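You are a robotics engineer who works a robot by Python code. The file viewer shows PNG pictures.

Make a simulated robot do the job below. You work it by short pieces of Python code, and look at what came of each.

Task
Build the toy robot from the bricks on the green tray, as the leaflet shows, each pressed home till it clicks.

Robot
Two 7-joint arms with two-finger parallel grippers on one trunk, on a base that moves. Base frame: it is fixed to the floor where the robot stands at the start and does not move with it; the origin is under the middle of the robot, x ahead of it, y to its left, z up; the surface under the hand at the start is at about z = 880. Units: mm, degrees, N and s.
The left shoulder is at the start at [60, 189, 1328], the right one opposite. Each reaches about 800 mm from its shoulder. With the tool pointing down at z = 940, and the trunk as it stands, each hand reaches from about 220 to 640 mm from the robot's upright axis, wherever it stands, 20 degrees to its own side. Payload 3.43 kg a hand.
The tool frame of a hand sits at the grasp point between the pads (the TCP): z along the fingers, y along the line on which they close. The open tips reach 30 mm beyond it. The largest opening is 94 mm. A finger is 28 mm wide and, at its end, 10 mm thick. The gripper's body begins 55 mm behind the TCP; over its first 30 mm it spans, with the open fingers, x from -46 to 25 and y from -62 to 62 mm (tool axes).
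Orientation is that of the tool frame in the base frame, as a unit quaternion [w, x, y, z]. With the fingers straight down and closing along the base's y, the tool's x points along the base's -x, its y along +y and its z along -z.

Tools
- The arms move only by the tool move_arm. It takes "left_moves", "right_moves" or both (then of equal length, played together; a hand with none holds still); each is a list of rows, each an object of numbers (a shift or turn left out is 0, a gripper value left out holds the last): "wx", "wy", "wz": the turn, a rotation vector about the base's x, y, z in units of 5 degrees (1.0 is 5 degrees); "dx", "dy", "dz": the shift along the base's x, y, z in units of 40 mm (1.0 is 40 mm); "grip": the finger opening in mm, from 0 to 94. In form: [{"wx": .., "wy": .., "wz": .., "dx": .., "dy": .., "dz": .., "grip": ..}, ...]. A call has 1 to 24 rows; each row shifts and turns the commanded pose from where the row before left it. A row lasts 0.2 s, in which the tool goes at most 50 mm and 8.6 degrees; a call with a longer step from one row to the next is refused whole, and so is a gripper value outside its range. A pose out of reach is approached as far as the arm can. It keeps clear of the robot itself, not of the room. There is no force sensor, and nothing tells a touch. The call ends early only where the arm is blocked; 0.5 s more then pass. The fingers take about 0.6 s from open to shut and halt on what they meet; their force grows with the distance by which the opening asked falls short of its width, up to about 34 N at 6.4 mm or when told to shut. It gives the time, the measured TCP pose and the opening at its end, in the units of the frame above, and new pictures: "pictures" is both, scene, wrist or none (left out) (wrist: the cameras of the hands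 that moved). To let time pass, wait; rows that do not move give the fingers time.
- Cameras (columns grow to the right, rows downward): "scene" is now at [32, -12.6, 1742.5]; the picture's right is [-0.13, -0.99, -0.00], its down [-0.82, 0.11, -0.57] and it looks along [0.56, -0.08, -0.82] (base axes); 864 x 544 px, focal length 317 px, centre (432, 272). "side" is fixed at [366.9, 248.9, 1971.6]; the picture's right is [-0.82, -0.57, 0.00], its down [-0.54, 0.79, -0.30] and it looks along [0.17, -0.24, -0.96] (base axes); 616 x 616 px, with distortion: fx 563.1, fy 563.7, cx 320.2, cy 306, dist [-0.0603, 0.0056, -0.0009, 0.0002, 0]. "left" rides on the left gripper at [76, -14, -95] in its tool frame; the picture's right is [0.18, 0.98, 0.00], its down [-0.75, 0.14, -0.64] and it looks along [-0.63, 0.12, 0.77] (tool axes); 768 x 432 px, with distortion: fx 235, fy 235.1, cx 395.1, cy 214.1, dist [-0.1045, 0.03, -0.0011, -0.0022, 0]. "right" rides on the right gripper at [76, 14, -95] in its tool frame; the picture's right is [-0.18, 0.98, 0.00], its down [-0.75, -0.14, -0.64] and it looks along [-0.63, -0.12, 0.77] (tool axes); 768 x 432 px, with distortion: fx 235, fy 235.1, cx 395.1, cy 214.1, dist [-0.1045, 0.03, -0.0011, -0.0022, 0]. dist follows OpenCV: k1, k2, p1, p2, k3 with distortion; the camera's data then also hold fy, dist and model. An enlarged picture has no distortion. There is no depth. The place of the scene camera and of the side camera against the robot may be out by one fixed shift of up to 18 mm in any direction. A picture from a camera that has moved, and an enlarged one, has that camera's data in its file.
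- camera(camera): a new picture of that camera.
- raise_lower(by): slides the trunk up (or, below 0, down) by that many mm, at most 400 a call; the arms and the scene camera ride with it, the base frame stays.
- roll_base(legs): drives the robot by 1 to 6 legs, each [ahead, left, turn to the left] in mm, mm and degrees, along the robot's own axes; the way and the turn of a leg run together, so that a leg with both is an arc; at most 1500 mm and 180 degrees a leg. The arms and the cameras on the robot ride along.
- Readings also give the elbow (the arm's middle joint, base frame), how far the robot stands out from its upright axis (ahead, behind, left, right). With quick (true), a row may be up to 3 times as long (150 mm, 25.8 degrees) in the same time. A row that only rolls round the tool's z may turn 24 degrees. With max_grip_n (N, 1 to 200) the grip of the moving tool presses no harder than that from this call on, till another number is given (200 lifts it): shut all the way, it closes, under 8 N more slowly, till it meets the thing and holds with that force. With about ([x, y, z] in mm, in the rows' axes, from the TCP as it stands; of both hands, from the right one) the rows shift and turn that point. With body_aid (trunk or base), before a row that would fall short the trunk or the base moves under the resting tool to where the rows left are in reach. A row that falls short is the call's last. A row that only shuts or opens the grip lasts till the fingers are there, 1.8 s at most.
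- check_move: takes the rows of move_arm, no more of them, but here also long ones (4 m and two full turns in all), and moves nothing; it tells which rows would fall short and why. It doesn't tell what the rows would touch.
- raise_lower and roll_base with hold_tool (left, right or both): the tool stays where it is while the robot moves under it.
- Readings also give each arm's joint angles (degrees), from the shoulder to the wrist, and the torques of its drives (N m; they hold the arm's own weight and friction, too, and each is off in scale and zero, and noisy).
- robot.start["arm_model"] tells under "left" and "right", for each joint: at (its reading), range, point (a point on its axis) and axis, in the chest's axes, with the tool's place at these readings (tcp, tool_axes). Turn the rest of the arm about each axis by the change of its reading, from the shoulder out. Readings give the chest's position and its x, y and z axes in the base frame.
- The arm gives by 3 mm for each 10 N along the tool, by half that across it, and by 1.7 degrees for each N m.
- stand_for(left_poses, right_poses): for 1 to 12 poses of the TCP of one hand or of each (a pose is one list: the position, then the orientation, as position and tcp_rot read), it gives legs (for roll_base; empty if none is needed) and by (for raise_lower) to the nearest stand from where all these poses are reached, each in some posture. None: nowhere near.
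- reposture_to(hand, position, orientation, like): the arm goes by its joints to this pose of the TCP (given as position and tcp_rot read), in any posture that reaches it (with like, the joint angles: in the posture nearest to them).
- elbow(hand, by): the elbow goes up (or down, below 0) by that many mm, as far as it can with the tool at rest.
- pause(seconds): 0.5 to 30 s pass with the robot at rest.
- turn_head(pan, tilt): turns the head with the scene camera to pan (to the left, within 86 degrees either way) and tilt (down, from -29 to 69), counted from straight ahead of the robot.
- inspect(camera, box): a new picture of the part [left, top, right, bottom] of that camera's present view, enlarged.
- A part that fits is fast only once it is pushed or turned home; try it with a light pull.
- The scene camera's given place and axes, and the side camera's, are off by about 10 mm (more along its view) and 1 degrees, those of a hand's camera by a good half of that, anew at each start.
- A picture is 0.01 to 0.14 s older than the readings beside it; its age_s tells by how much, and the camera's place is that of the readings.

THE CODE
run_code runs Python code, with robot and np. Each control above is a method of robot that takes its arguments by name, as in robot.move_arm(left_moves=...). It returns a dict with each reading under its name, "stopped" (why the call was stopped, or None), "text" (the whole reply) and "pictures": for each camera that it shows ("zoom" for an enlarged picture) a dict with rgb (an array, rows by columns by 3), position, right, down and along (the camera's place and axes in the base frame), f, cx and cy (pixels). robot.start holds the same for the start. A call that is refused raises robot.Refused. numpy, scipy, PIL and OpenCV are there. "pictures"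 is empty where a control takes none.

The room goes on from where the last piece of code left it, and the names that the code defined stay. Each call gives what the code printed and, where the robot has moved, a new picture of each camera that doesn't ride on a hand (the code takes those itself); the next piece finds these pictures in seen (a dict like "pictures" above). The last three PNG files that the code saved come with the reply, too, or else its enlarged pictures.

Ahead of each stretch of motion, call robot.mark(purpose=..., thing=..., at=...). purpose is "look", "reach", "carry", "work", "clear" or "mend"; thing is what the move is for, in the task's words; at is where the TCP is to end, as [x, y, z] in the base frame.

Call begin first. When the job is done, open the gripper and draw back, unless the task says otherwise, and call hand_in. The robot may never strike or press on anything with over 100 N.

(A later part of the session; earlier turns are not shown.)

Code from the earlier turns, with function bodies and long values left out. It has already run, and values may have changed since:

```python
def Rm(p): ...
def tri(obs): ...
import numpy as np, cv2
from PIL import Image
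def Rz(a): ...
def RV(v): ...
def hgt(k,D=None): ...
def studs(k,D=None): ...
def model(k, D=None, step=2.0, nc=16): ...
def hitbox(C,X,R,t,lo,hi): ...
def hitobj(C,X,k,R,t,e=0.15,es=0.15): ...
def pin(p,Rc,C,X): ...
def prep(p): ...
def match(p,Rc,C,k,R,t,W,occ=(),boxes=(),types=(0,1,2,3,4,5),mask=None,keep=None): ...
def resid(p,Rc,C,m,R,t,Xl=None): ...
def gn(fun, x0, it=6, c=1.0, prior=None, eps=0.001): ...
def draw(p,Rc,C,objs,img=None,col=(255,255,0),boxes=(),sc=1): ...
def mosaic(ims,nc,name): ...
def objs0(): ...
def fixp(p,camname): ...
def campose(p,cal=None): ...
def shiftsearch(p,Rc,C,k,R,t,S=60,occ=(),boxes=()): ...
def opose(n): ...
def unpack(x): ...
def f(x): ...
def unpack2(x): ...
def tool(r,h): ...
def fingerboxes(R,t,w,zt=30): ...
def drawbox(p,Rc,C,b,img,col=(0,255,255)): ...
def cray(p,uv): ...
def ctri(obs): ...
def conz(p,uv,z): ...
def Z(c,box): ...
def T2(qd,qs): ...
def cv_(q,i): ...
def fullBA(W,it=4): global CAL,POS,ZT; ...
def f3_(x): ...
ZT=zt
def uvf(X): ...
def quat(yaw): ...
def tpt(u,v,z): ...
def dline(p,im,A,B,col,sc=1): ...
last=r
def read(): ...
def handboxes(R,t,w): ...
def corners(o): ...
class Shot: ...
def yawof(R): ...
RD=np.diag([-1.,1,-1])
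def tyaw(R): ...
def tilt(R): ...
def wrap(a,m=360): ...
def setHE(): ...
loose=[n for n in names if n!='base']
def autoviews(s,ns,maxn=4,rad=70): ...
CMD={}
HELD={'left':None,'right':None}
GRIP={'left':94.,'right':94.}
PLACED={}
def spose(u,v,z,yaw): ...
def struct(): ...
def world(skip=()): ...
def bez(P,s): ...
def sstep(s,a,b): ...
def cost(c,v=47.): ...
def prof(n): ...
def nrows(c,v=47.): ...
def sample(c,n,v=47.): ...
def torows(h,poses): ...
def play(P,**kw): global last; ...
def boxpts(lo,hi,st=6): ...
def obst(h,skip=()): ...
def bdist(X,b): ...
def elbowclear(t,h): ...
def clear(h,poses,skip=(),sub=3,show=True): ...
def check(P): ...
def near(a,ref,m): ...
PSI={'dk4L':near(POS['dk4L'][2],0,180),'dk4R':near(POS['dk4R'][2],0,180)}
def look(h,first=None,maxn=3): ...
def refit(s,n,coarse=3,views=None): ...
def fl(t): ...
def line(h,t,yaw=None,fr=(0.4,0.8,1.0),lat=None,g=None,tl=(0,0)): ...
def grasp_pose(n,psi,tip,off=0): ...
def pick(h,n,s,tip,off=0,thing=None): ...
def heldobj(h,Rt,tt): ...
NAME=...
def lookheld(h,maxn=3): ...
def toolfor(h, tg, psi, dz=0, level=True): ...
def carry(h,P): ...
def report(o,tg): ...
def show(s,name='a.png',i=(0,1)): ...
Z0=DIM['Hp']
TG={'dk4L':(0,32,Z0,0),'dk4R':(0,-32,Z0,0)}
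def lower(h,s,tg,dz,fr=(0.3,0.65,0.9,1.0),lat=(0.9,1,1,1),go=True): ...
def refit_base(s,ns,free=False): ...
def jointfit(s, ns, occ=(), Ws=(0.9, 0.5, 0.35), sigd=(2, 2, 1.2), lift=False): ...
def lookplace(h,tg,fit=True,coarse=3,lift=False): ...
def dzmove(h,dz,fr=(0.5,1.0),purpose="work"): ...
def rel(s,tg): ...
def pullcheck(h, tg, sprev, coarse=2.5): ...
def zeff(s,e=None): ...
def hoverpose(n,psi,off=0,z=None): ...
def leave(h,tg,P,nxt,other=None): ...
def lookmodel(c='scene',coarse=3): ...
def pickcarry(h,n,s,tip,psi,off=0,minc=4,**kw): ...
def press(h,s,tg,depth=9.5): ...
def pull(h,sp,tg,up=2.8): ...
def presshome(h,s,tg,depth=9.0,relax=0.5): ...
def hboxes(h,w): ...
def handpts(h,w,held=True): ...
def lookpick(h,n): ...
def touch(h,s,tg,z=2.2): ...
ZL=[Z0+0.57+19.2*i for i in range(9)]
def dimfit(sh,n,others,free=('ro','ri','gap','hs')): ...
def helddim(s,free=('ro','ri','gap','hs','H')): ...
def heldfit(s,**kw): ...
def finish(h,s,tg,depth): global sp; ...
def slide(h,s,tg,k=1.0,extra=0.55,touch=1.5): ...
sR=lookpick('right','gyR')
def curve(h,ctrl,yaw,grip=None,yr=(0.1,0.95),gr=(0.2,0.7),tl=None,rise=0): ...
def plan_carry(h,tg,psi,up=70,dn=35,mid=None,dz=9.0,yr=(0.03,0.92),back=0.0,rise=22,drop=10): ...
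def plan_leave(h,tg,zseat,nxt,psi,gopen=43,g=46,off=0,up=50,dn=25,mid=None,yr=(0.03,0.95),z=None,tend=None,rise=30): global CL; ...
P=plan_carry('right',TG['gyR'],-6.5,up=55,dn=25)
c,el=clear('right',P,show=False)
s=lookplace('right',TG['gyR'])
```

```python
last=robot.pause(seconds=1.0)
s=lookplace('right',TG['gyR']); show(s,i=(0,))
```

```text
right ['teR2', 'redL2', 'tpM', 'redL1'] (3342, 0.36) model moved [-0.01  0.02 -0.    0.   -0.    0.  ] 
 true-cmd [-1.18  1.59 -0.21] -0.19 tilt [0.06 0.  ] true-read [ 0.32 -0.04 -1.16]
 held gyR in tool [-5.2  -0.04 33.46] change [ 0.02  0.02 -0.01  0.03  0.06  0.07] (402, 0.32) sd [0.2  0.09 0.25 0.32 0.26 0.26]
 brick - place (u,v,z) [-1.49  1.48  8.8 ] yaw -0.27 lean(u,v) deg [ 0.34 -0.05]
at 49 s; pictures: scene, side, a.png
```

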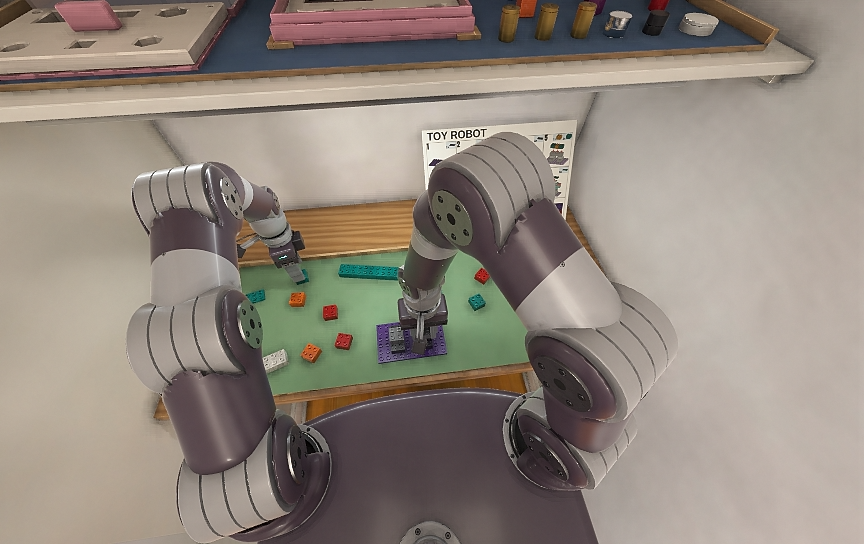

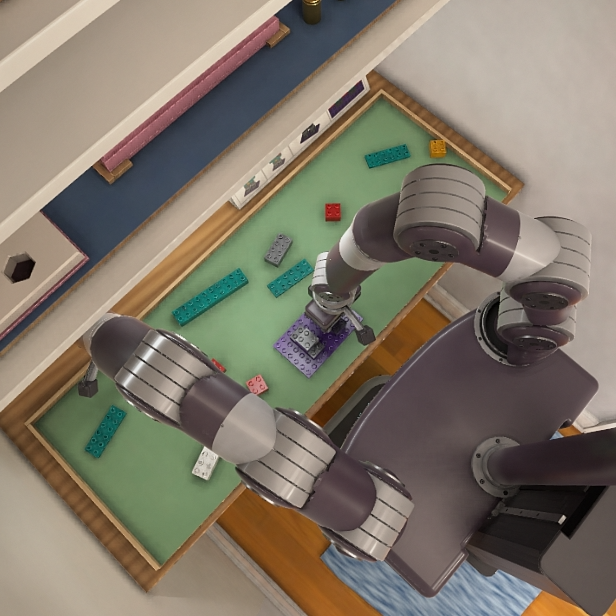

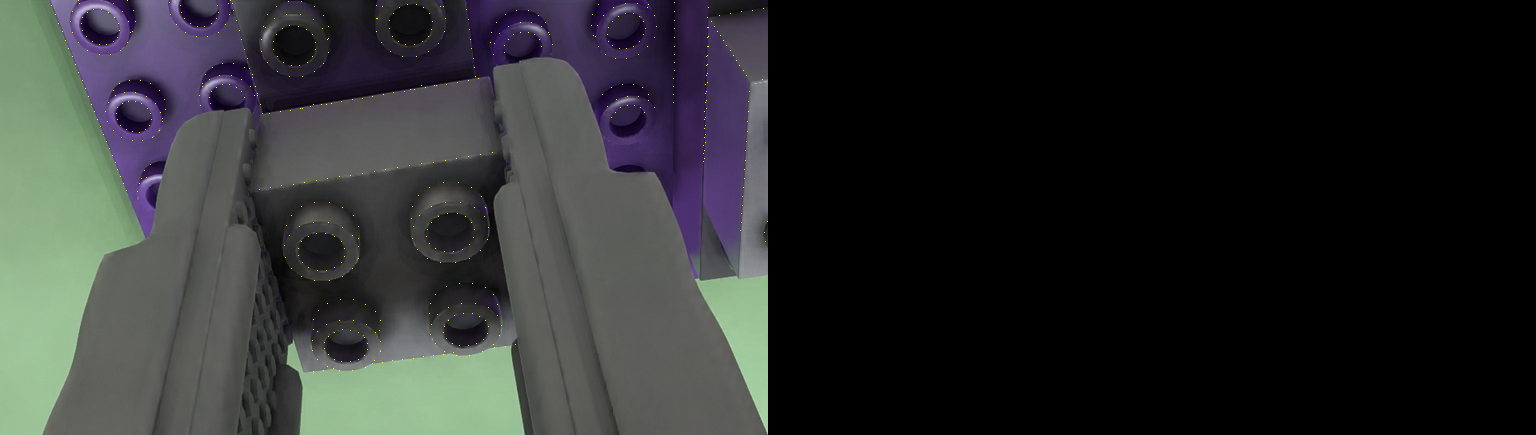

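```python
OFF={'right':np.array([-0.68,-0.11,0.14]),'left':np.array([-1.84,0.46,1.30])}
MEAN={'right':[np.array([-0.45,0.96])],'left':[np.array([-1.59,-0.24]),np.array([-0.6,0.9])]}; HIST=[]
def rebase(h,s):
    R,t=s.tool(); OFF[h]=OFF[h]+t-CMD[h][1]; CMD[h]=(R,t)
def pick(h,n,s,tip,off=0,thing=None):
    rebase(h,s); t,y=grasp_pose(n,tyaw(CMD[h][0]),tip,off)
    P=line(h,t,y,fr=(0.35,0.75,1.0),lat=(0.8,1,1),tl=tilt(CMD[h][0])*0.5); c,_=clear(h,P)
    assert c>1.0
    robot.mark(purpose="reach",thing=thing or NAME[n],at=fl(t))
    play({h:P+[P[-1],(P[-1][0],P[-1][1],0.)]})
    loose.remove(n); k,R,tb=opose(n); Rt,tt=CMD[h]; HELD[h]=(n,Rt.T@R,Rt.T@(tb-tt))
def touch(h,s,tg,z=2.4,rho=0.55):
    rebase(h,s); R0,t0=CMD[h]; Rs=spose(0,0,0,0)[0]
    dy=-wrap(yawof(s.o[1])-yawof(Rs),90); R1=Rz(dy*0.8)@R0; tr=HELD[h][2]
    b=np.r_[(1-rho)*(np.mean(MEAN[h],0)-OFF[h][:2]),0]
    t=spose(*tg)[1]+[0,0,z]-R1@tr-b; z0=s.err[2]
    zs=np.array([z0-(z0-5.2)*0.55,5.2,3.8,z]); fr=(z0-zs)/(z0-z)
    P=line(h,t,tyaw(R1),fr=fr,lat=(0.6,1,1,1),tl=None)
    robot.mark(purpose="work",thing=NAME[HELD[h][0]],at=fl(t)); play({h:P}); print(last[h+'_joint torques'])
    s=lookplace(h,tg); s.seated=np.abs(s.err[:2]).max()<0.5 and s.err[2]<3.85
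    a=(OFF[h]+s.tool()[1]-CMD[h][1])[:2]; MEAN[h].append(a); HIST.append((h,HELD[h][0],OFF[h][:2].copy(),a,(t-t0)[:2],s.seated))
    print(' seated',s.seated,'abs error hover',OFF[h][:2],'touch',a); return s
def fit_in(h,s,n,depth):
    s=touch(h,s,TG[n])
    if not s.seated and 3.5<s.err[2]<4.8 and np.abs(s.err[:2]).max()<2.5: s=slide(h,s,TG[n])
    if s.seated: return finish(h,s,TG[n],depth)
    show(s); s.fast=False; return s
s=fit_in('right',s,'gyR',7.5)
```

```text
right rows 4 cmd [508.48 -10.67 948.14] read [510.  -12.3 951. ] w 30.7 elb [412.   4.] 1409.5 t 50.1
[-0.87, -9.36, -7.22, -2.63, 0.17, -0.11, -0.06]
right ['teR2', 'redL2', 'tpM', 'redL1'] (3182, 0.36) model moved [ 0.22 -0.37  0.08  0.    0.    0.  ] 
 true-cmd [ 1.02 -0.59  0.88] 0.18 tilt [-0.07  0.12] true-read [-0.49  1.04 -1.98]
 held gyR in tool [-5.23 -0.07 33.49] change [-0.02 -0.03  0.03  0.   -0.02 -0.02] (408, 0.32) sd [0.19 0.09 0.25 0.32 0.26 0.26]
 brick - place (u,v,z) [ 0.09 -0.06  3.24] yaw 0.07 lean(u,v) deg [0.42 0.09]
 seated True abs error hover [-1.86  1.48] touch [-0.83  0.89]
right rows 3 cmd [508.99 -10.96 938.28] read [509.4 -11.4 946.7] w 30.7 elb [420.   9.] 1403.5 t 50.8
[0.34, -3.87, -3.29, -1.59, 0.03, -0.74, -0.05]
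right ['dk6', 'teR2', 'redL2', 'redL1'] (3458, 0.35) model moved [0.04 0.13 0.01 0.   0.   0.  ] 
 true-cmd [ 0.51 -0.22  7.32] 0.27 tilt [-0.05 -0.01] true-read [ 0.11  0.22 -1.1 ]
 held gyR in tool [-5.31 -0.07 33.55] change [-0.06 -0.01  0.06 -0.   -0.12 -0.03] (399, 0.35) sd [0.2  0.09 0.25 0.33 0.27 0.26]
 brick - place (u,v,z) [ 0.2  -0.09 -0.23] yaw 0.17 lean(u,v) deg [0.17 0.06]
 gap 0.04
right rows 2 cmd [508.99 -10.96 948.4 ] read [509.8 -11.5 949.7] w 30.7 elb [417.   6.] 1407.9 t 51.7
[-0.37, -10.62, -6.95, -2.13, 0.14, -0.01, 0.01]
 held gyR in tool [-5.3  -0.03 33.58] change [-0.    0.04  0.02  0.    0.07  0.03] (200, 0.34) sd [0.27 0.13 0.34 0.37 0.38 0.36]
 brick - place (u,v,z) [ 0.2  -0.09 -0.25] yaw 0.14 lean(u,v) deg [0.26 0.04]
 hand rose [0.88 0.28 2.47] (1444, 0.4) true-cmd [ 1.39  0.06 -0.33]
 hand against model since the press [ 0.01 -0.04  0.01] (1699, 0.27) | gap before -0.23 now -0.25
 gap 0.04 -> 0.02
at 52 s; pictures: scene, side, a.png
```

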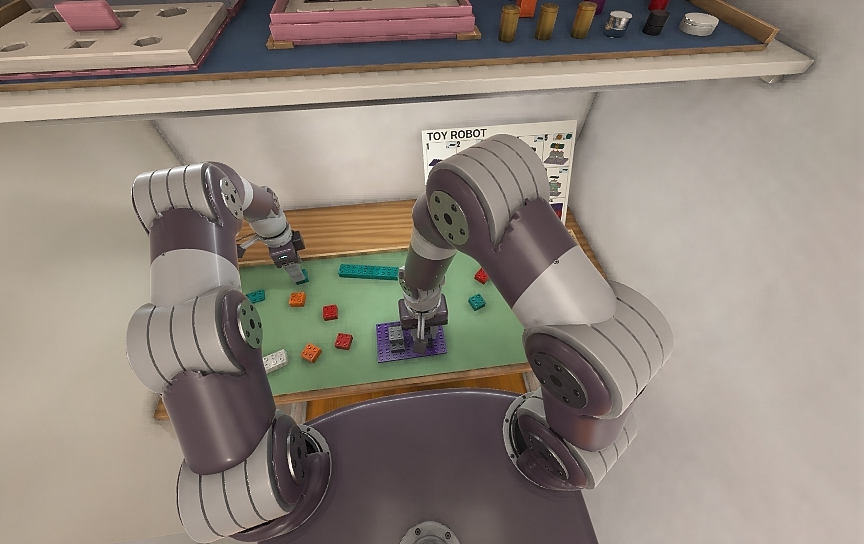

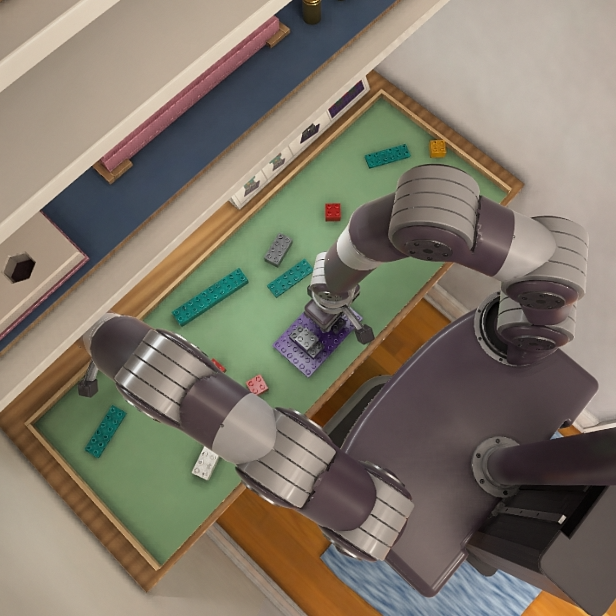

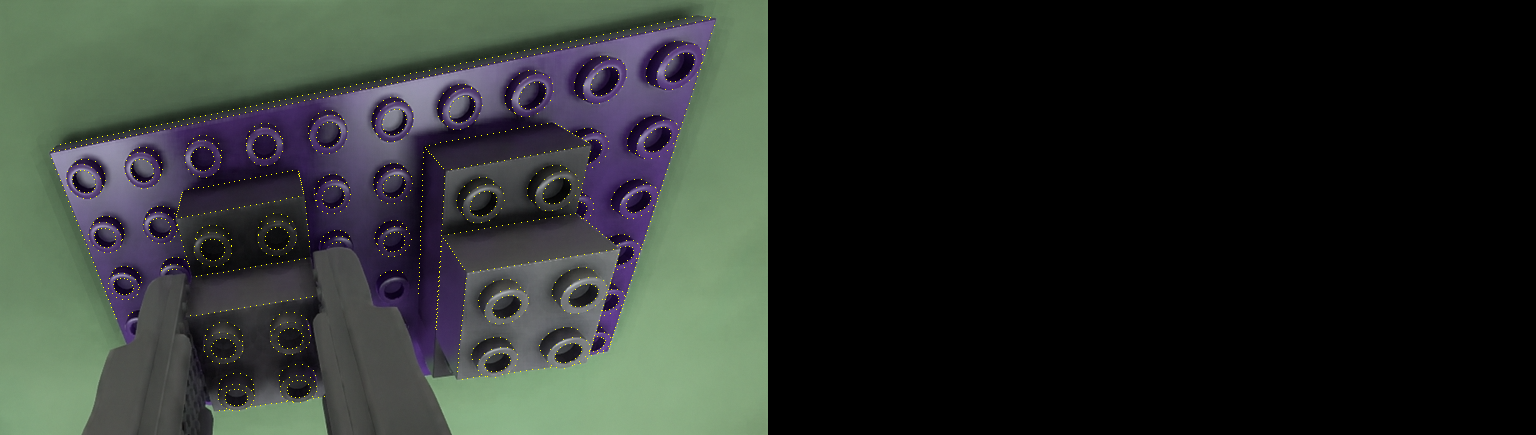

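```python
P=plan_leave('right',TG['gyR'],s.zs,'dk6',-82,up=45,dn=25)
assert CL[0]>3 and CL[1]>15
leave('right',TG['gyR'],P,'dk6')
sC=lookmodel()
sR=lookpick('right','dk6'); show(sR,i=(0,)); assert sR.ok
s,P,c,el=pickcarry('right','dk6',sR,3.5,-96.5,up=85,dn=30)
assert c>3 and el>15
carry('right',P)
s=lookplace('right',TG['dk6']); show(s)
```

```text
right 14 rows; clearance [('gyR', (1.6, 1)), ('dk4R', (6.8, 0)), ('gyL', (10.7, 0)), ('dk6', (14.7, 13)), ('dk4L', (16.8, 0))] elbow 70
Traceback (most recent call last):
  File "code54", line 3, in <module>
    assert CL[0]>3 and CL[1]>15
           ^^^^^^^^^^^^^^^^^^^^
AssertionError
at 52 s; pictures: none, as the robot has not moved
```

```python
def prof(n): return np.minimum(np.minimum((np.arange(n)+1.3)/2.4,(n-np.arange(n)-0.4)/2.8),1)
def risen(h,rise,ctrl,yaw,**kw):
    R0,t0=CMD[h]; CMD[h]=(R0,t0+[0,0,rise])
    try: c=curve(h,ctrl,yaw,**kw); P=sample(c,nrows(c))
    finally: CMD[h]=(R0,t0)
    m=max(2,int(np.ceil(rise/24))+1); fr=np.cumsum(np.minimum(np.arange(m)+1,2)); fr=fr/fr[-1]
    return [(R0,t0+[0,0,rise*f],GRIP[h]) for f in fr]+P
def plan_carry(h,tg,psi,up=70,dn=35,mid=None,dz=9.0,yr=(0.0,0.95),rise=20,drop=10):
    Rt,t=toolfor(h,tg,psi,dz); t0=CMD[h][1]; y=tyaw(CMD[h][0]); y1=psi+wrap(tyaw(Rt)-psi); psi0=near(y,PSI[HELD[h][0]],360)
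    dv=np.array([0,0,1.]); t1=t+drop*dv; t=t.copy(); sh=np.r_[np.mean(MEAN[h],0)-OFF[h][:2],0]; t-=sh; t1-=sh
    P=risen(h,rise,[t0+[0,0,up]]+([] if mid is None else list(mid))+[t1+dn*dv,t1],y+(y1-psi0),tl=(0,0),yr=yr)
    P+=[(P[-1][0],t+drop*0.3*dv,P[-1][2]),(P[-1][0],t,P[-1][2])]
    clear(h,P); return P
def plan_leave(h,tg,zseat,nxt,psi,gopen=43,g=46,off=0,up=50,dn=25,mid=None,yr=(0.0,0.95),z=None,tend=None,rise=28):
    R0,t0=CMD[h]; g0=GRIP[h]; n=HELD[h][0]; hd=HELD[h]
    t1=np.array([t0[0],t0[1],zseat]); pre=[(R0,t1,g0),(R0,t1,float(gopen))]
    PLACED[n]=tg; HELD[h]=None; CMD[h]=(R0,t1); GRIP[h]=gopen
    try:
        if nxt: t,y=hoverpose(nxt,psi,off,z)
        else: t,y=np.array(tend,float),psi
        yn=near(tyaw(R0),PSI[n+'p'],360)
        P=risen(h,rise,[t1+[0,0,up]]+([] if mid is None else list(mid))+[t+[0,0,dn],t],tyaw(R0)+y-yn,grip=g,yr=yr,gr=(0.3,0.8),tl=(0,0))
        global CL; CL=clear(h,P)
    finally:
        del PLACED[n]; HELD[h]=hd; CMD[h]=(R0,t0); GRIP[h]=g0
    return pre+P
P=plan_leave('right',TG['gyR'],s.zs,'dk6',-82,up=45,dn=25); print([fl(p[1]) for p in P])
assert CL[0]>3 and CL[1]>15
leave('right',TG['gyR'],P,'dk6')
sC=lookmodel()
sR=lookpick('right','dk6'); show(sR,i=(0,)); assert sR.ok
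s,P,c,el=pickcarry('right','dk6',sR,3.5,-96.5,up=85,dn=30)
assert c>3 and el>15
carry('right',P)
s=lookplace('right',TG['dk6']); show(s)
```

```text
right 16 rows; clearance [('gyR', (5.3, 1)), ('dk4R', (5.4, 0)), ('gyL', (9.5, 0)), ('dk6', (14.7, 15)), ('dk4L', (16.3, 0))] elbow 70
[[509.0, -11.0, 945.6], [509.0, -11.0, 945.6], [509.0, -11.0, 951.2], [509.0, -11.0, 962.4], [509.0, -11.0, 973.6], [509.5, -32.7, 979.4], [510.3, -69.2, 981.2], [511.0, -95.9, 981.3], [511.6, -122.4, 981.0], [512.2, -148.9, 980.3], [512.8, -175.4, 979.2], [513.4, -201.9, 977.7], [514.0, -228.3, 976.0], [514.6, -254.7, 973.7], [515.3, -282.1, 970.8], [516.1, -319.2, 965.2], [516.7, -342.8, 958.7], [516.8, -349.2, 952.8]]
right rows 2 cmd [508.99 -10.96 945.6 ] read [510.2 -10.9 947.7] w 42.4 elb [418.   5.] 1402.6 t 52.4
right rows 16 cmd [ 516.8  -349.25  952.79] read [ 518.8 -352.1  954.1] w 46.2 elb [ 441. -203.] 1394.0 t 56.1
scene ['gy4', 'redR', 'teR2', 'tpM', 'or2', 'redL2', 'redL1'] (8533, 0.22) model moved [ 0.4  -0.09  0.05  0.   -0.    0.  ]
right ['dk6', 'tpR', 'teR1'] (1627, 0.25) e [-0.   -0.02  0.05 -1.06  0.34 -0.05] 
  true-cmd [ 0.37 -2.81  0.08] 0.06 tilt [-0.02  0.08] | true-read [-1.63  0.04 -1.23] 0.16 tiltread [0.08 0.09]
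  dk6 shift [0.04 0.01 0.05] (651, 0.22)
right 3 rows; clearance [('dk6', (7.0, 2)), ('teR1', (33.1, 2)), ('tpR', (57.3, 2)), ('yel', (82.9, 0)), ('rimN', (94.2, 2))] elbow 61
right rows 5 cmd [ 516.84 -349.24  920.29] read [ 515.6 -347.8  921.3] w 30.8 elb [ 452. -210.] 1372.3 t 58.0
right ['tpR', 'teR1'] (1076, 0.34) true-cmd [-1.06  1.12  0.63] -0.06 tilt [0.01 0.28]
 held dk6 in tool [-1.7   0.05 33.62] change [-1.71  0.03  0.12  0.    0.06 -0.08] (594, 0.23) sd [0.15 0.08 0.19 0.3  0.19 0.1 ]
 brick at [ 515.91 -349.79  887.3 ] 98.13171656233968 tilt [0.08 0.25]
right 17 rows; clearance [('gyR', (5.1, 16)), ('gyL', (5.7, 16)), ('dk4R', (24.3, 16)), ('dk4L', (24.5, 16)), ('teR1', (39.3, 0))] elbow 63
right rows 17 cmd [516.33  17.76 974.1 ] read [516.2  20.7 974.4] w 30.8 elb [403.  15.] 1421.2 t 61.7
right ['tpM', 'teR2', 'redL2', 'redL1'] (4535, 0.32) model moved [-0.   -0.12  0.02  0.    0.    0.  ] 
 true-cmd [ 0.35  2.5  -0.21] -0.04 tilt [-0.02  0.24] true-read [ 0.48 -0.44 -0.51]
 held dk6 in tool [-1.59  0.   33.49] change [ 0.1  -0.03 -0.13  0.15  0.04  0.07] (1167, 0.25) sd [0.09 0.05 0.12 0.2  0.11 0.05]
 brick - place (u,v,z) [-0.79  0.22  8.91] yaw -0.14 lean(u,v) deg [0.34 0.16]
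at 62 s; pictures: scene, side, a.png
```

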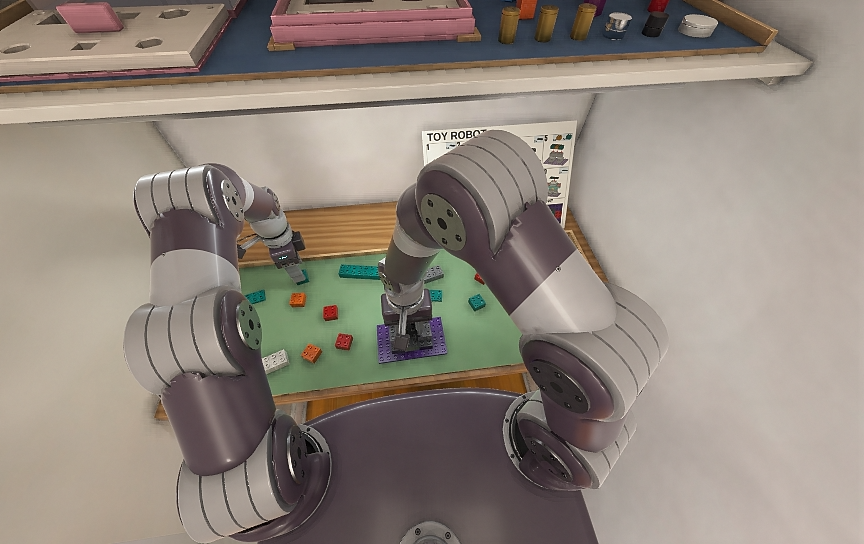

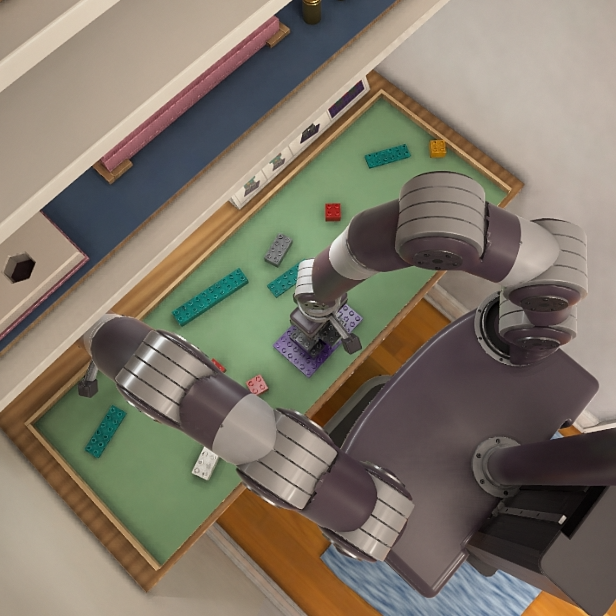

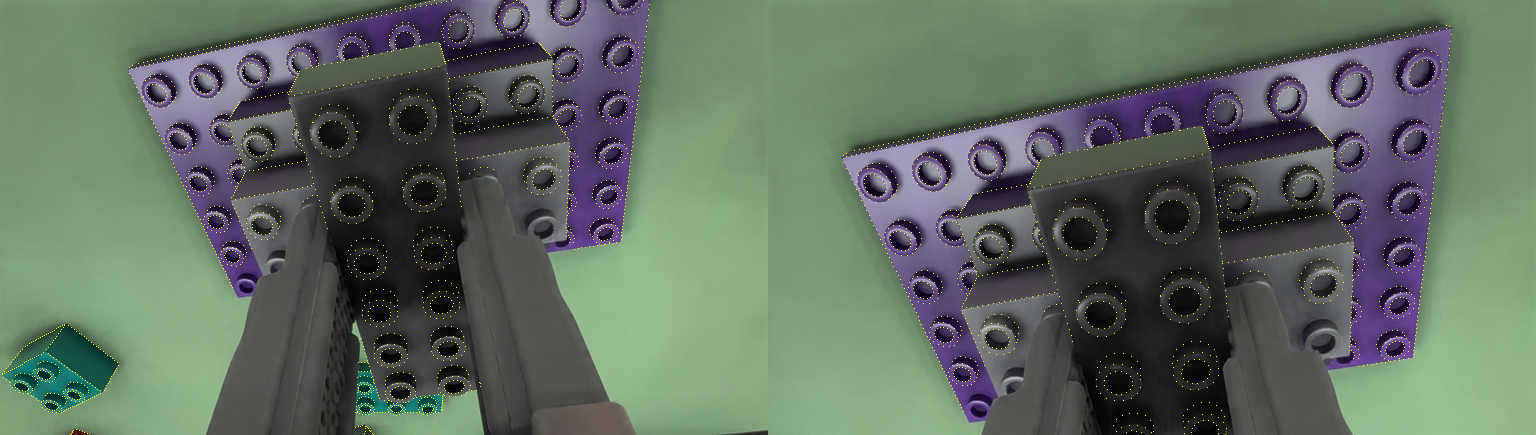

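```python
TG['dk6']=(0,0,ZL[2],90)
_tf=toolfor
def toolfor(h,tg,psi,dz=0,level=True):
    Rt,t=_tf(h,tg,psi,dz,level); assert abs(wrap(tyaw(Rt)-psi))<6,(tyaw(Rt),psi); return Rt,t
h='right'; R0,t0=CMD[h]; Rt,t=toolfor(h,TG['dk6'],-96.5,9.0); t=t-np.r_[np.mean(MEAN[h],0)-OFF[h][:2],0]
dy=tyaw(Rt)-tyaw(R0); print(dy,t-t0)
fr=np.array([0.13,0.37,0.61,0.85,0.94]); P=[(R0@Rz(-dy*f),t0,0.) for f in fr]+[(Rt,t,0.)]
print([round(tyaw(p[0]),1) for p in P]); c,_=clear(h,P); assert c>3
robot.mark(purpose="mend",thing=NAME['dk6'],at=fl(t)); play({h:P})
s=lookplace('right',TG['dk6']); show(s)
```

```text
-89.90602835748274 [ 1.88  1.3  -0.13]
[-18.7, -40.3, -61.8, -83.4, -91.5, -96.9]
right 6 rows; clearance [('gyR', (5.1, 5)), ('gyL', (5.2, 5)), ('dk4R', (24.3, 5)), ('dk4L', (24.4, 5)), ('base', (43.5, 5))] elbow 97
right rows 6 cmd [518.21  19.07 973.97] read [519.6  21.7 976.6] w 30.8 elb [403.  15.] 1421.7 t 63.3
right ['gy4', 'tpM'] (4489, 0.24) model moved [-0.1   0.18 -0.06  0.    0.   -0.  ] 
 true-cmd [0.51 2.07 0.32] 0.08 tilt [-0.05  0.2 ] true-read [-0.89 -0.56 -2.31]
 held dk6 in tool [-1.62  0.01 33.56] change [-0.04 -0.    0.07 -0.03  0.01 -0.01] (1029, 0.23) sd [0.12 0.07 0.16 0.28 0.17 0.09]
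 brick - place (u,v,z) [-0.31 -0.47  9.25] yaw 0.14 lean(u,v) deg [ 0.28 -0.04]
at 63 s; pictures: scene, side, a.png
```

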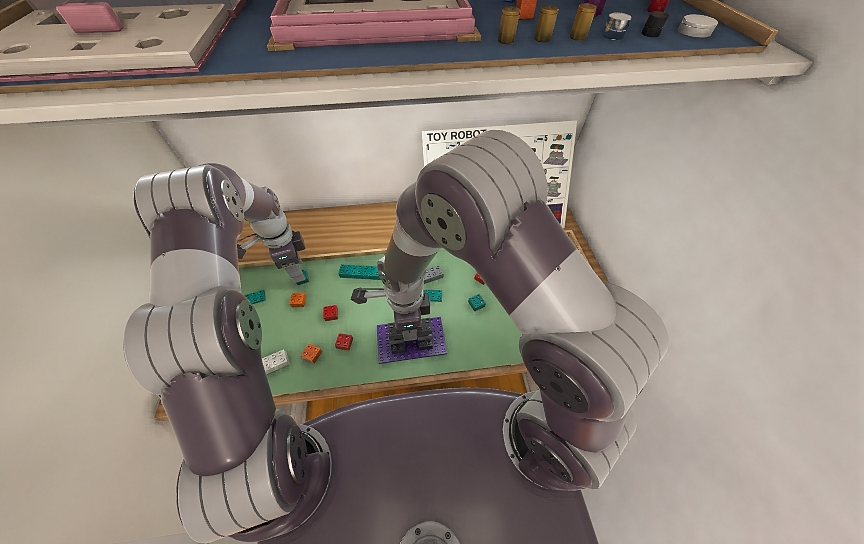

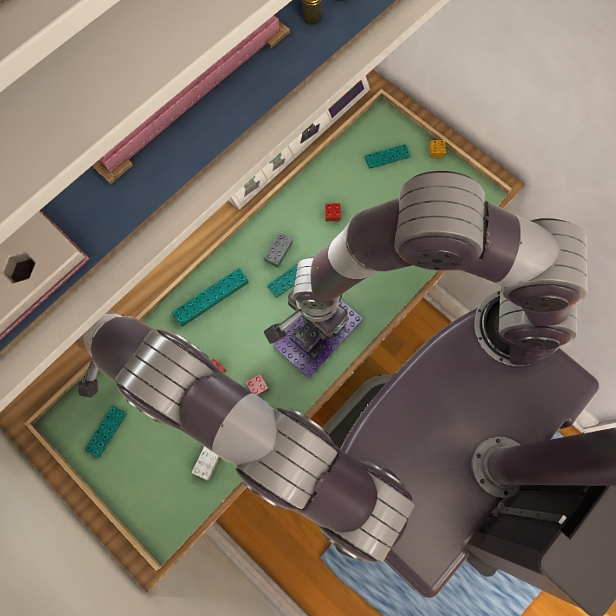

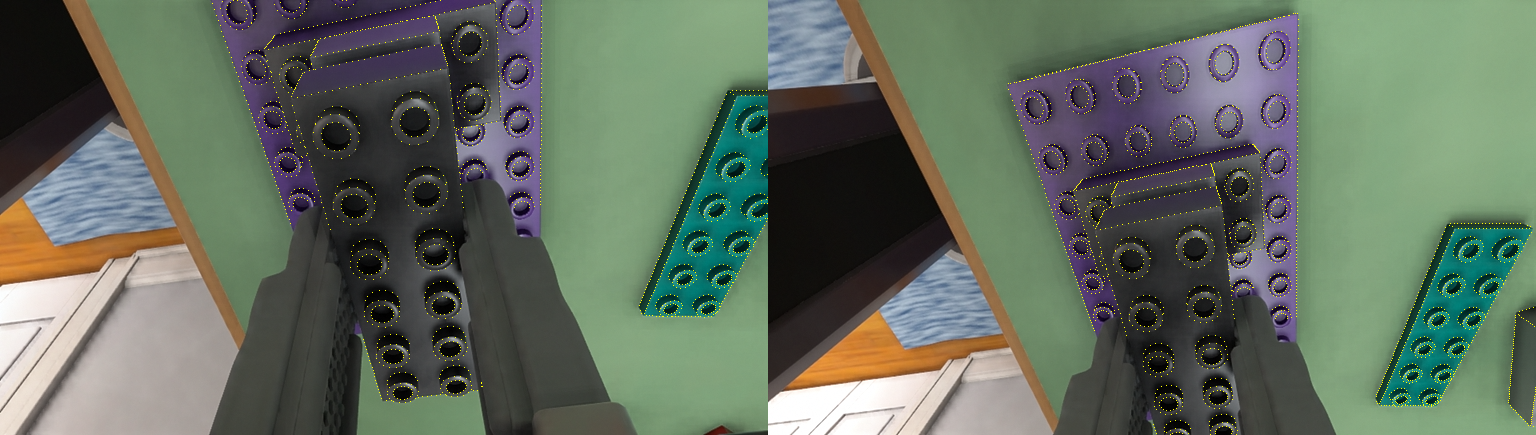

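```python
s=fit_in('right',s,'dk6',9.0)
```

```text
right rows 4 cmd [518.92  21.48 967.44] read [519.5  21.4 970.2] w 30.8 elb [404.  19.] 1417.6 t 64.3
[-0.87, -10.31, -6.28, -2.24, 0.0, -0.11, 0.07]
right ['gy4', 'tpM'] (4352, 0.25) model moved [ 0.01  0.16  0.29  0.    0.   -0.  ] 
 true-cmd [0.16 0.22 1.14] 0.31 tilt [-0.02  0.13] true-read [-0.42  0.31 -1.62]
 held dk6 in tool [-1.61  0.01 33.55] change [ 0.01  0.01 -0.01 -0.    0.03 -0.01] (1063, 0.21) sd [0.12 0.07 0.16 0.28 0.16 0.09]
 brick - place (u,v,z) [0.05 0.02 3.55] yaw 0.05 lean(u,v) deg [ 0.21 -0.1 ]
 seated True abs error hover [-0.98  0.74] touch [-0.82  0.97]
right rows 3 cmd [519.    21.6  956.03] read [519.6  21.  966.3] w 30.8 elb [408.  22.] 1414.5 t 65.3
[-0.86, -2.94, -1.98, -1.02, 0.25, -0.73, 0.28]
right ['gy4', 'tpM'] (4220, 0.25) model moved [ 0.03  0.08 -0.03 -0.    0.   -0.  ] 
 true-cmd [0.04 0.38 8.91] 0.18 tilt [-0.35 -0.03] true-read [-0.56  0.98 -1.36]
 held dk6 in tool [-1.6   0.01 33.5 ] change [-0.01 -0.01 -0.05 -0.03  0.14 -0.01] (1091, 0.22) sd [0.11 0.07 0.15 0.27 0.16 0.09]
 brick - place (u,v,z) [ 0.07  0.03 -0.03] yaw -0.04 lean(u,v) deg [-0.02  0.07]
 gap -0.09
right rows 2 cmd [519.    21.6  967.74] read [518.6  20.6 969.3] w 30.8 elb [407.  19.] 1414.8 t 66.2
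[-0.73, -10.26, -7.58, -2.92, -0.05, 0.06, 0.09]
 held dk6 in tool [-1.6   0.04 33.56] change [ 0.    0.03  0.06 -0.03 -0.01 -0.01] (585, 0.22) sd [0.17 0.1  0.23 0.34 0.24 0.14]
 brick - place (u,v,z) [0.12 0.06 0.02] yaw -0.03 lean(u,v) deg [0.02 0.12]
 hand rose [-0.26 -1.31  2.2 ] (2031, 0.25) true-cmd [-0.22 -0.92 -0.6 ]
 hand against model since the press [0.06 0.05 0.11] (1290, 0.28) | gap before -0.03 now 0.02
 gap -0.09 -> -0.08
at 66 s; pictures: scene, side, a.png
```

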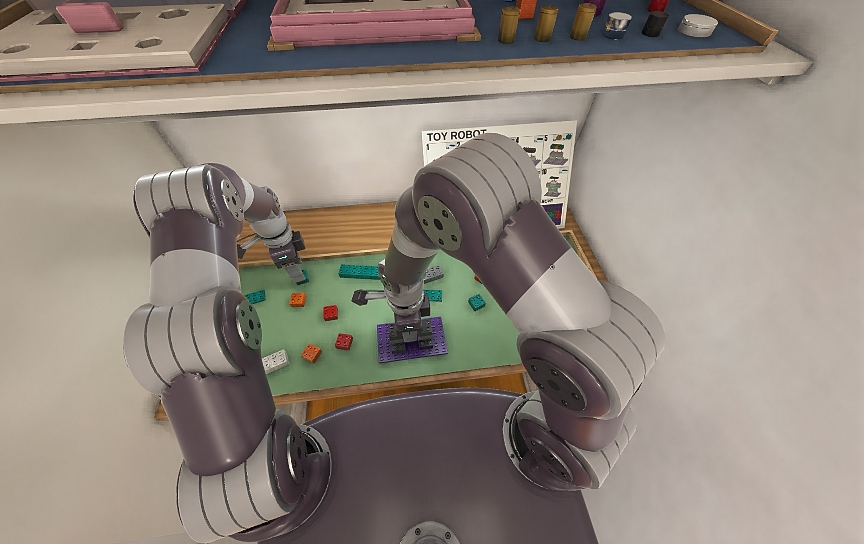

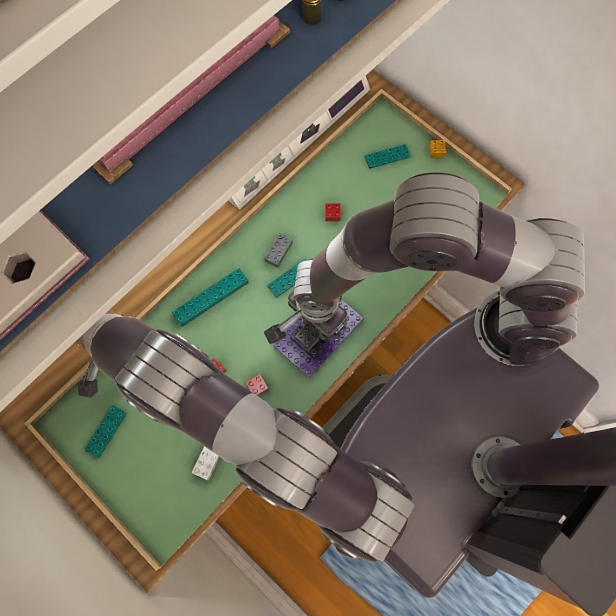

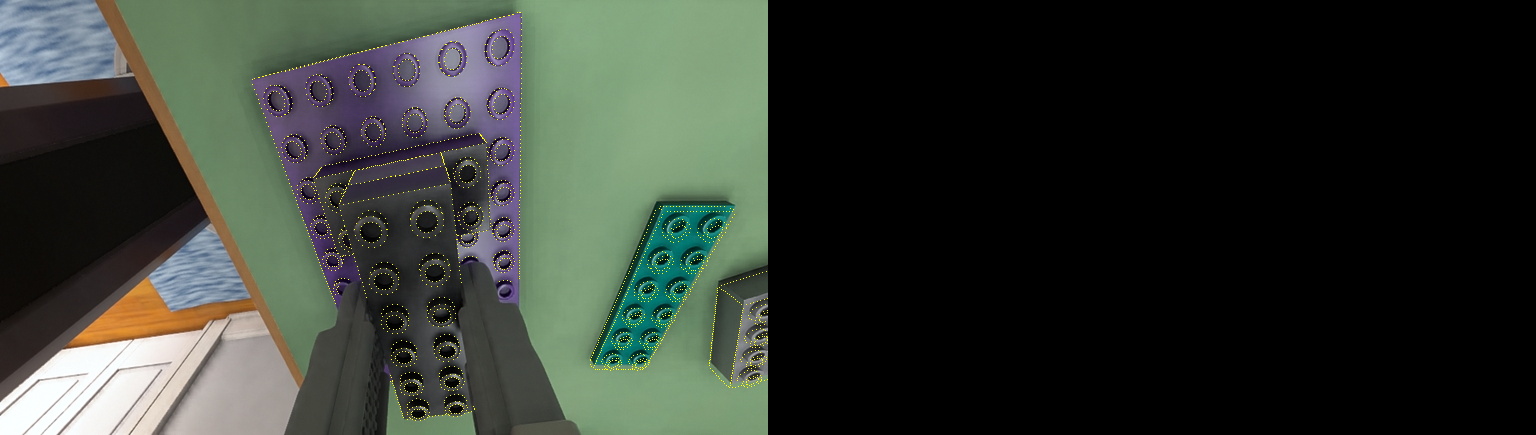

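```python
ZL=[Z0+0.57+19.2*i for i in range(6)]
zp1=ZL[5]+19.2; zw=zp1+6.4; zp2=zw+19.2; ze=zp2+6.4; zp3=ze+19.2; zt_=zp3+6.4
TG.update(yel=(0,0,ZL[3],0),teL=(0,32,ZL[3],0),teR1=(0,-32,ZL[3],0),te10=(0,0,ZL[4],90),redL1=(0,64,ZL[5],0),redR=(0,-64,ZL[5],0),gy4=(0,0,ZL[5],90),
 tpM=(0,0,zp1,90),wh=(0,0,zw,90),tpR=(0,0,zp2,90),teR2=(0,0,ze,0),or1=(0,32,ze,0),or2=(0,-32,ze,0),tpL=(0,0,zp3,90),redL2=(0,0,zt_,0))
P=plan_leave('right',TG['dk6'],s.zs,'yel',-53,g=42,off=2,up=40,dn=20)
assert CL[0]>3 and CL[1]>15
leave('right',TG['dk6'],P,'yel')
sC=lookmodel()
sR=lookpick('right','yel')
p=sR.add(np.array([tpt(570,-425,ZT),tpt(640,-425,ZT+15),tpt(570,-370,ZT),tpt(640,-370,ZT+20)]))
im=sR.img(world(),len(sR.views)-1,sc=2)
dline(p,im,tpt(540,-410,ZT),tpt(680,-410,ZT),(255,0,0),2); dline(p,im,tpt(540,-410,ZT+12),tpt(680,-410,ZT+12),(0,0,255),2); dline(p,im,tpt(540,-410,ZT+14),tpt(680,-410,ZT+14),(0,255,255),2)
Image.fromarray(im).save('a.png')
```

```text
right 16 rows; clearance [('dk6', (5.4, 1)), ('gyL', (5.7, 0)), ('gyR', (6.5, 0)), ('yel', (13.9, 15)), ('wallR', (14.4, 15))] elbow 64
right rows 2 cmd [519.    21.6  964.94] read [518.4  20.9 966.8] w 42.6 elb [407.  22.] 1412.4 t 66.8
right rows 16 cmd [ 540.72 -465.07  952.79] read [ 539.7 -465.6  953.7] w 42.6 elb [ 448. -261.] 1350.8 t 71.2
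scene ['gy4', 'redR', 'teR2', 'tpM', 'or2', 'redL2', 'redL1'] (8111, 0.24) model moved [-0.33 -0.31 -0.4   0.   -0.    0.  ]
right ['yel', 'tpR'] (950, 0.25) e [-0.    0.01  0.05 -1.11 -0.55  0.33] 
  true-cmd [-0.91 -0.58 -0.11] 0.18 tilt [ 0.26 -0.22] | true-read [ 0.1  -0.05 -1.02] -0.01 tiltread [ 0.26 -0.25]
  yel shift [-0.   -0.01 -0.1 ] (263, 0.33)
at 71 s; pictures: scene, side, a.png
```

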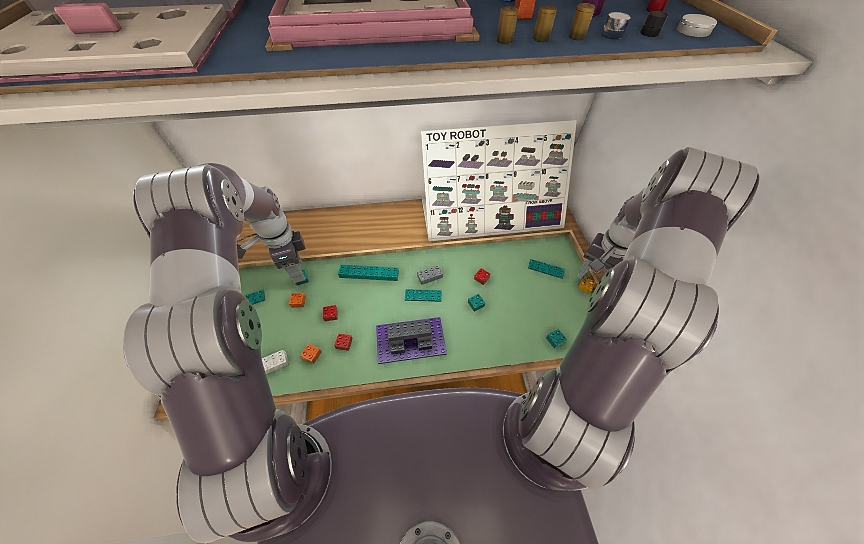

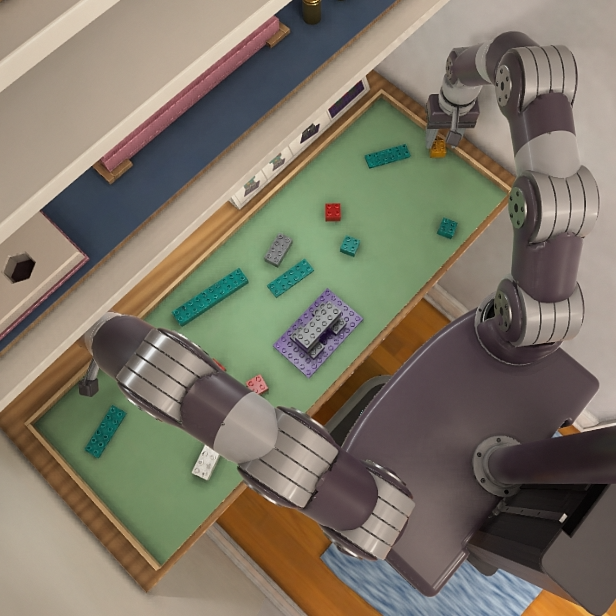

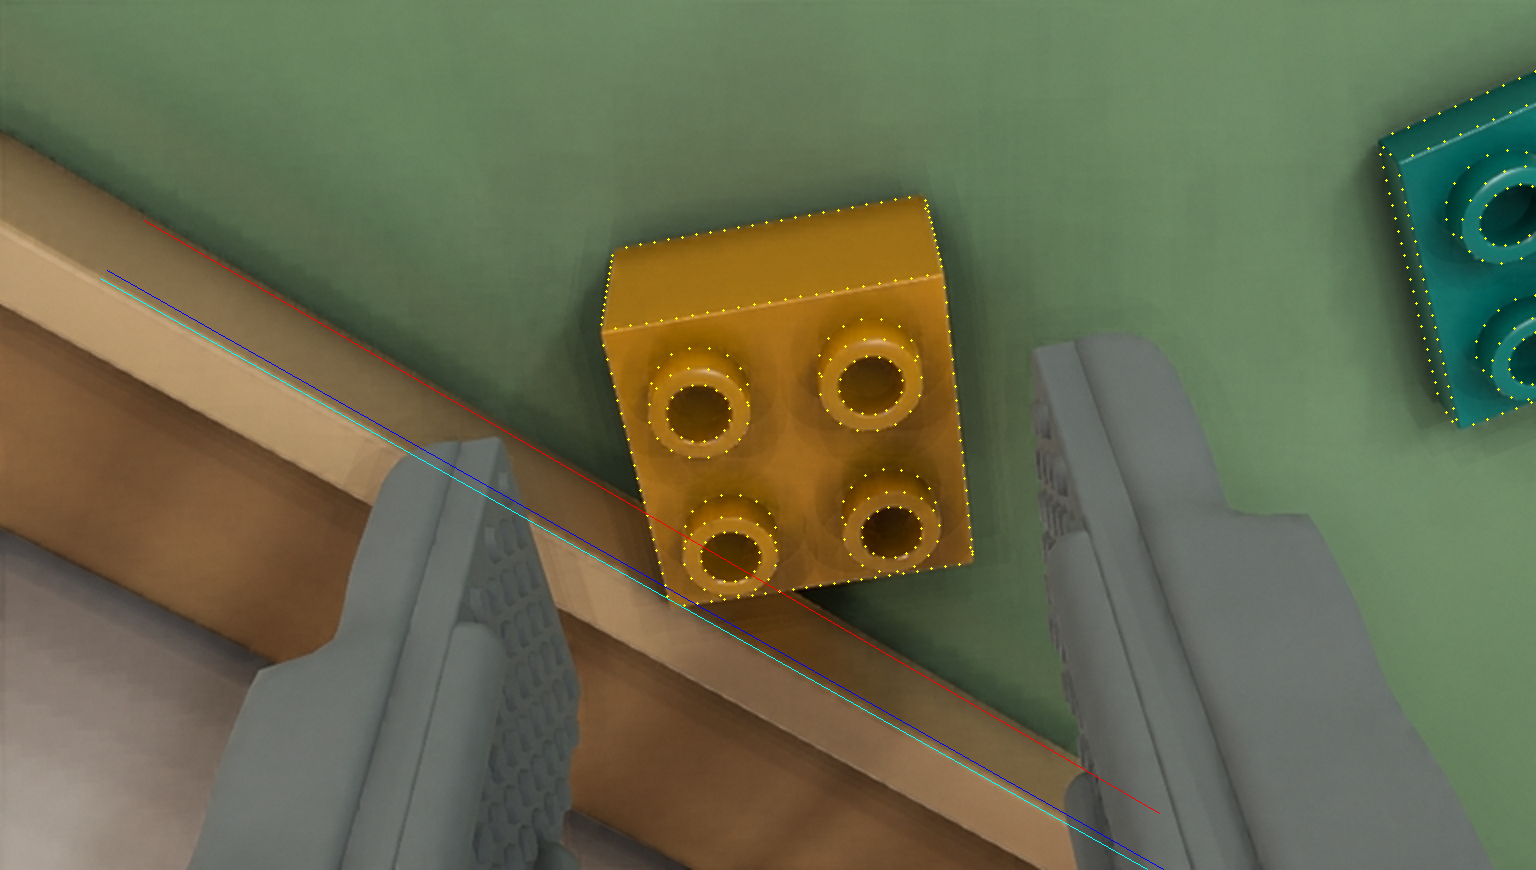

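```python
_ob=obst
def obst(h,skip=()):
    B=_ob(h,skip)
    return [(b[0],b[1],b[2],b[3],(b[4][0],-409.3 if b[0]=='rimR' else b[4][1],ZT+15)) if b[0].startswith('rim') else b for b in B]
h='right'; rebase(h,sR)
def yelpose(tip):
    t,y=grasp_pose('yel',-53,tip,11); return t+Rz(y)@np.array([0,0.5,0]),y
def clr(h,R,t,w):
    X=handpts(h,w,False)@R.T+t; print(sorted([(round(float(bdist(X,b).min()),1),b[0]) for b in obst(h)])[:4])
t,y=yelpose(4); clr(h,Rz(y)@RD,t,38)
t,y=yelpose(17); P=line(h,t,y,fr=(0.25,0.7,1.0),lat=(0.6,1,1),g=38.); clear(h,P)
robot.mark(purpose="reach",thing=NAME['yel'],at=fl(yelpose(4)[0])); play({h:P})
sR=lookpick('right','yel'); R_,t_=sR.tool(); clr(h,R_,t_-[0,0,12],last['right_width']); show(sR,i=(0,))
```

```text
[(1.3, 'rimR'), (2.5, 'yel'), (21.0, 'wallR'), (26.6, 'tpR')]
right 3 rows; clearance [('rimR', (2.4, 2)), ('yel', (2.5, 2)), ('wallR', (14.2, 0)), ('tpR', (30.5, 2)), ('teR1', (120.0, 2))] elbow 80
right rows 3 cmd [ 535.68 -457.6   933.79] read [ 536.8 -457.3  935.7] w 37.7 elb [ 453. -261.] 1347.2 t 72.3
right ['yel', 'tpR'] (930, 0.27) e [-0.04 -0.05  0.04 -1.36 -1.69 -0.02] 
  true-cmd [0.21 0.47 0.07] -0.06 tilt [-0.07  0.07] | true-read [-0.91  0.17 -1.84] -0.09 tiltread [-0.26 -0.  ]
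  yel shift [ 0.   -0.01 -0.06] (263, 0.32)
[(1.9, 'rimR'), (1.9, 'yel'), (21.7, 'wallR'), (26.9, 'tpR')]
at 72 s; pictures: scene, side, a.png
```

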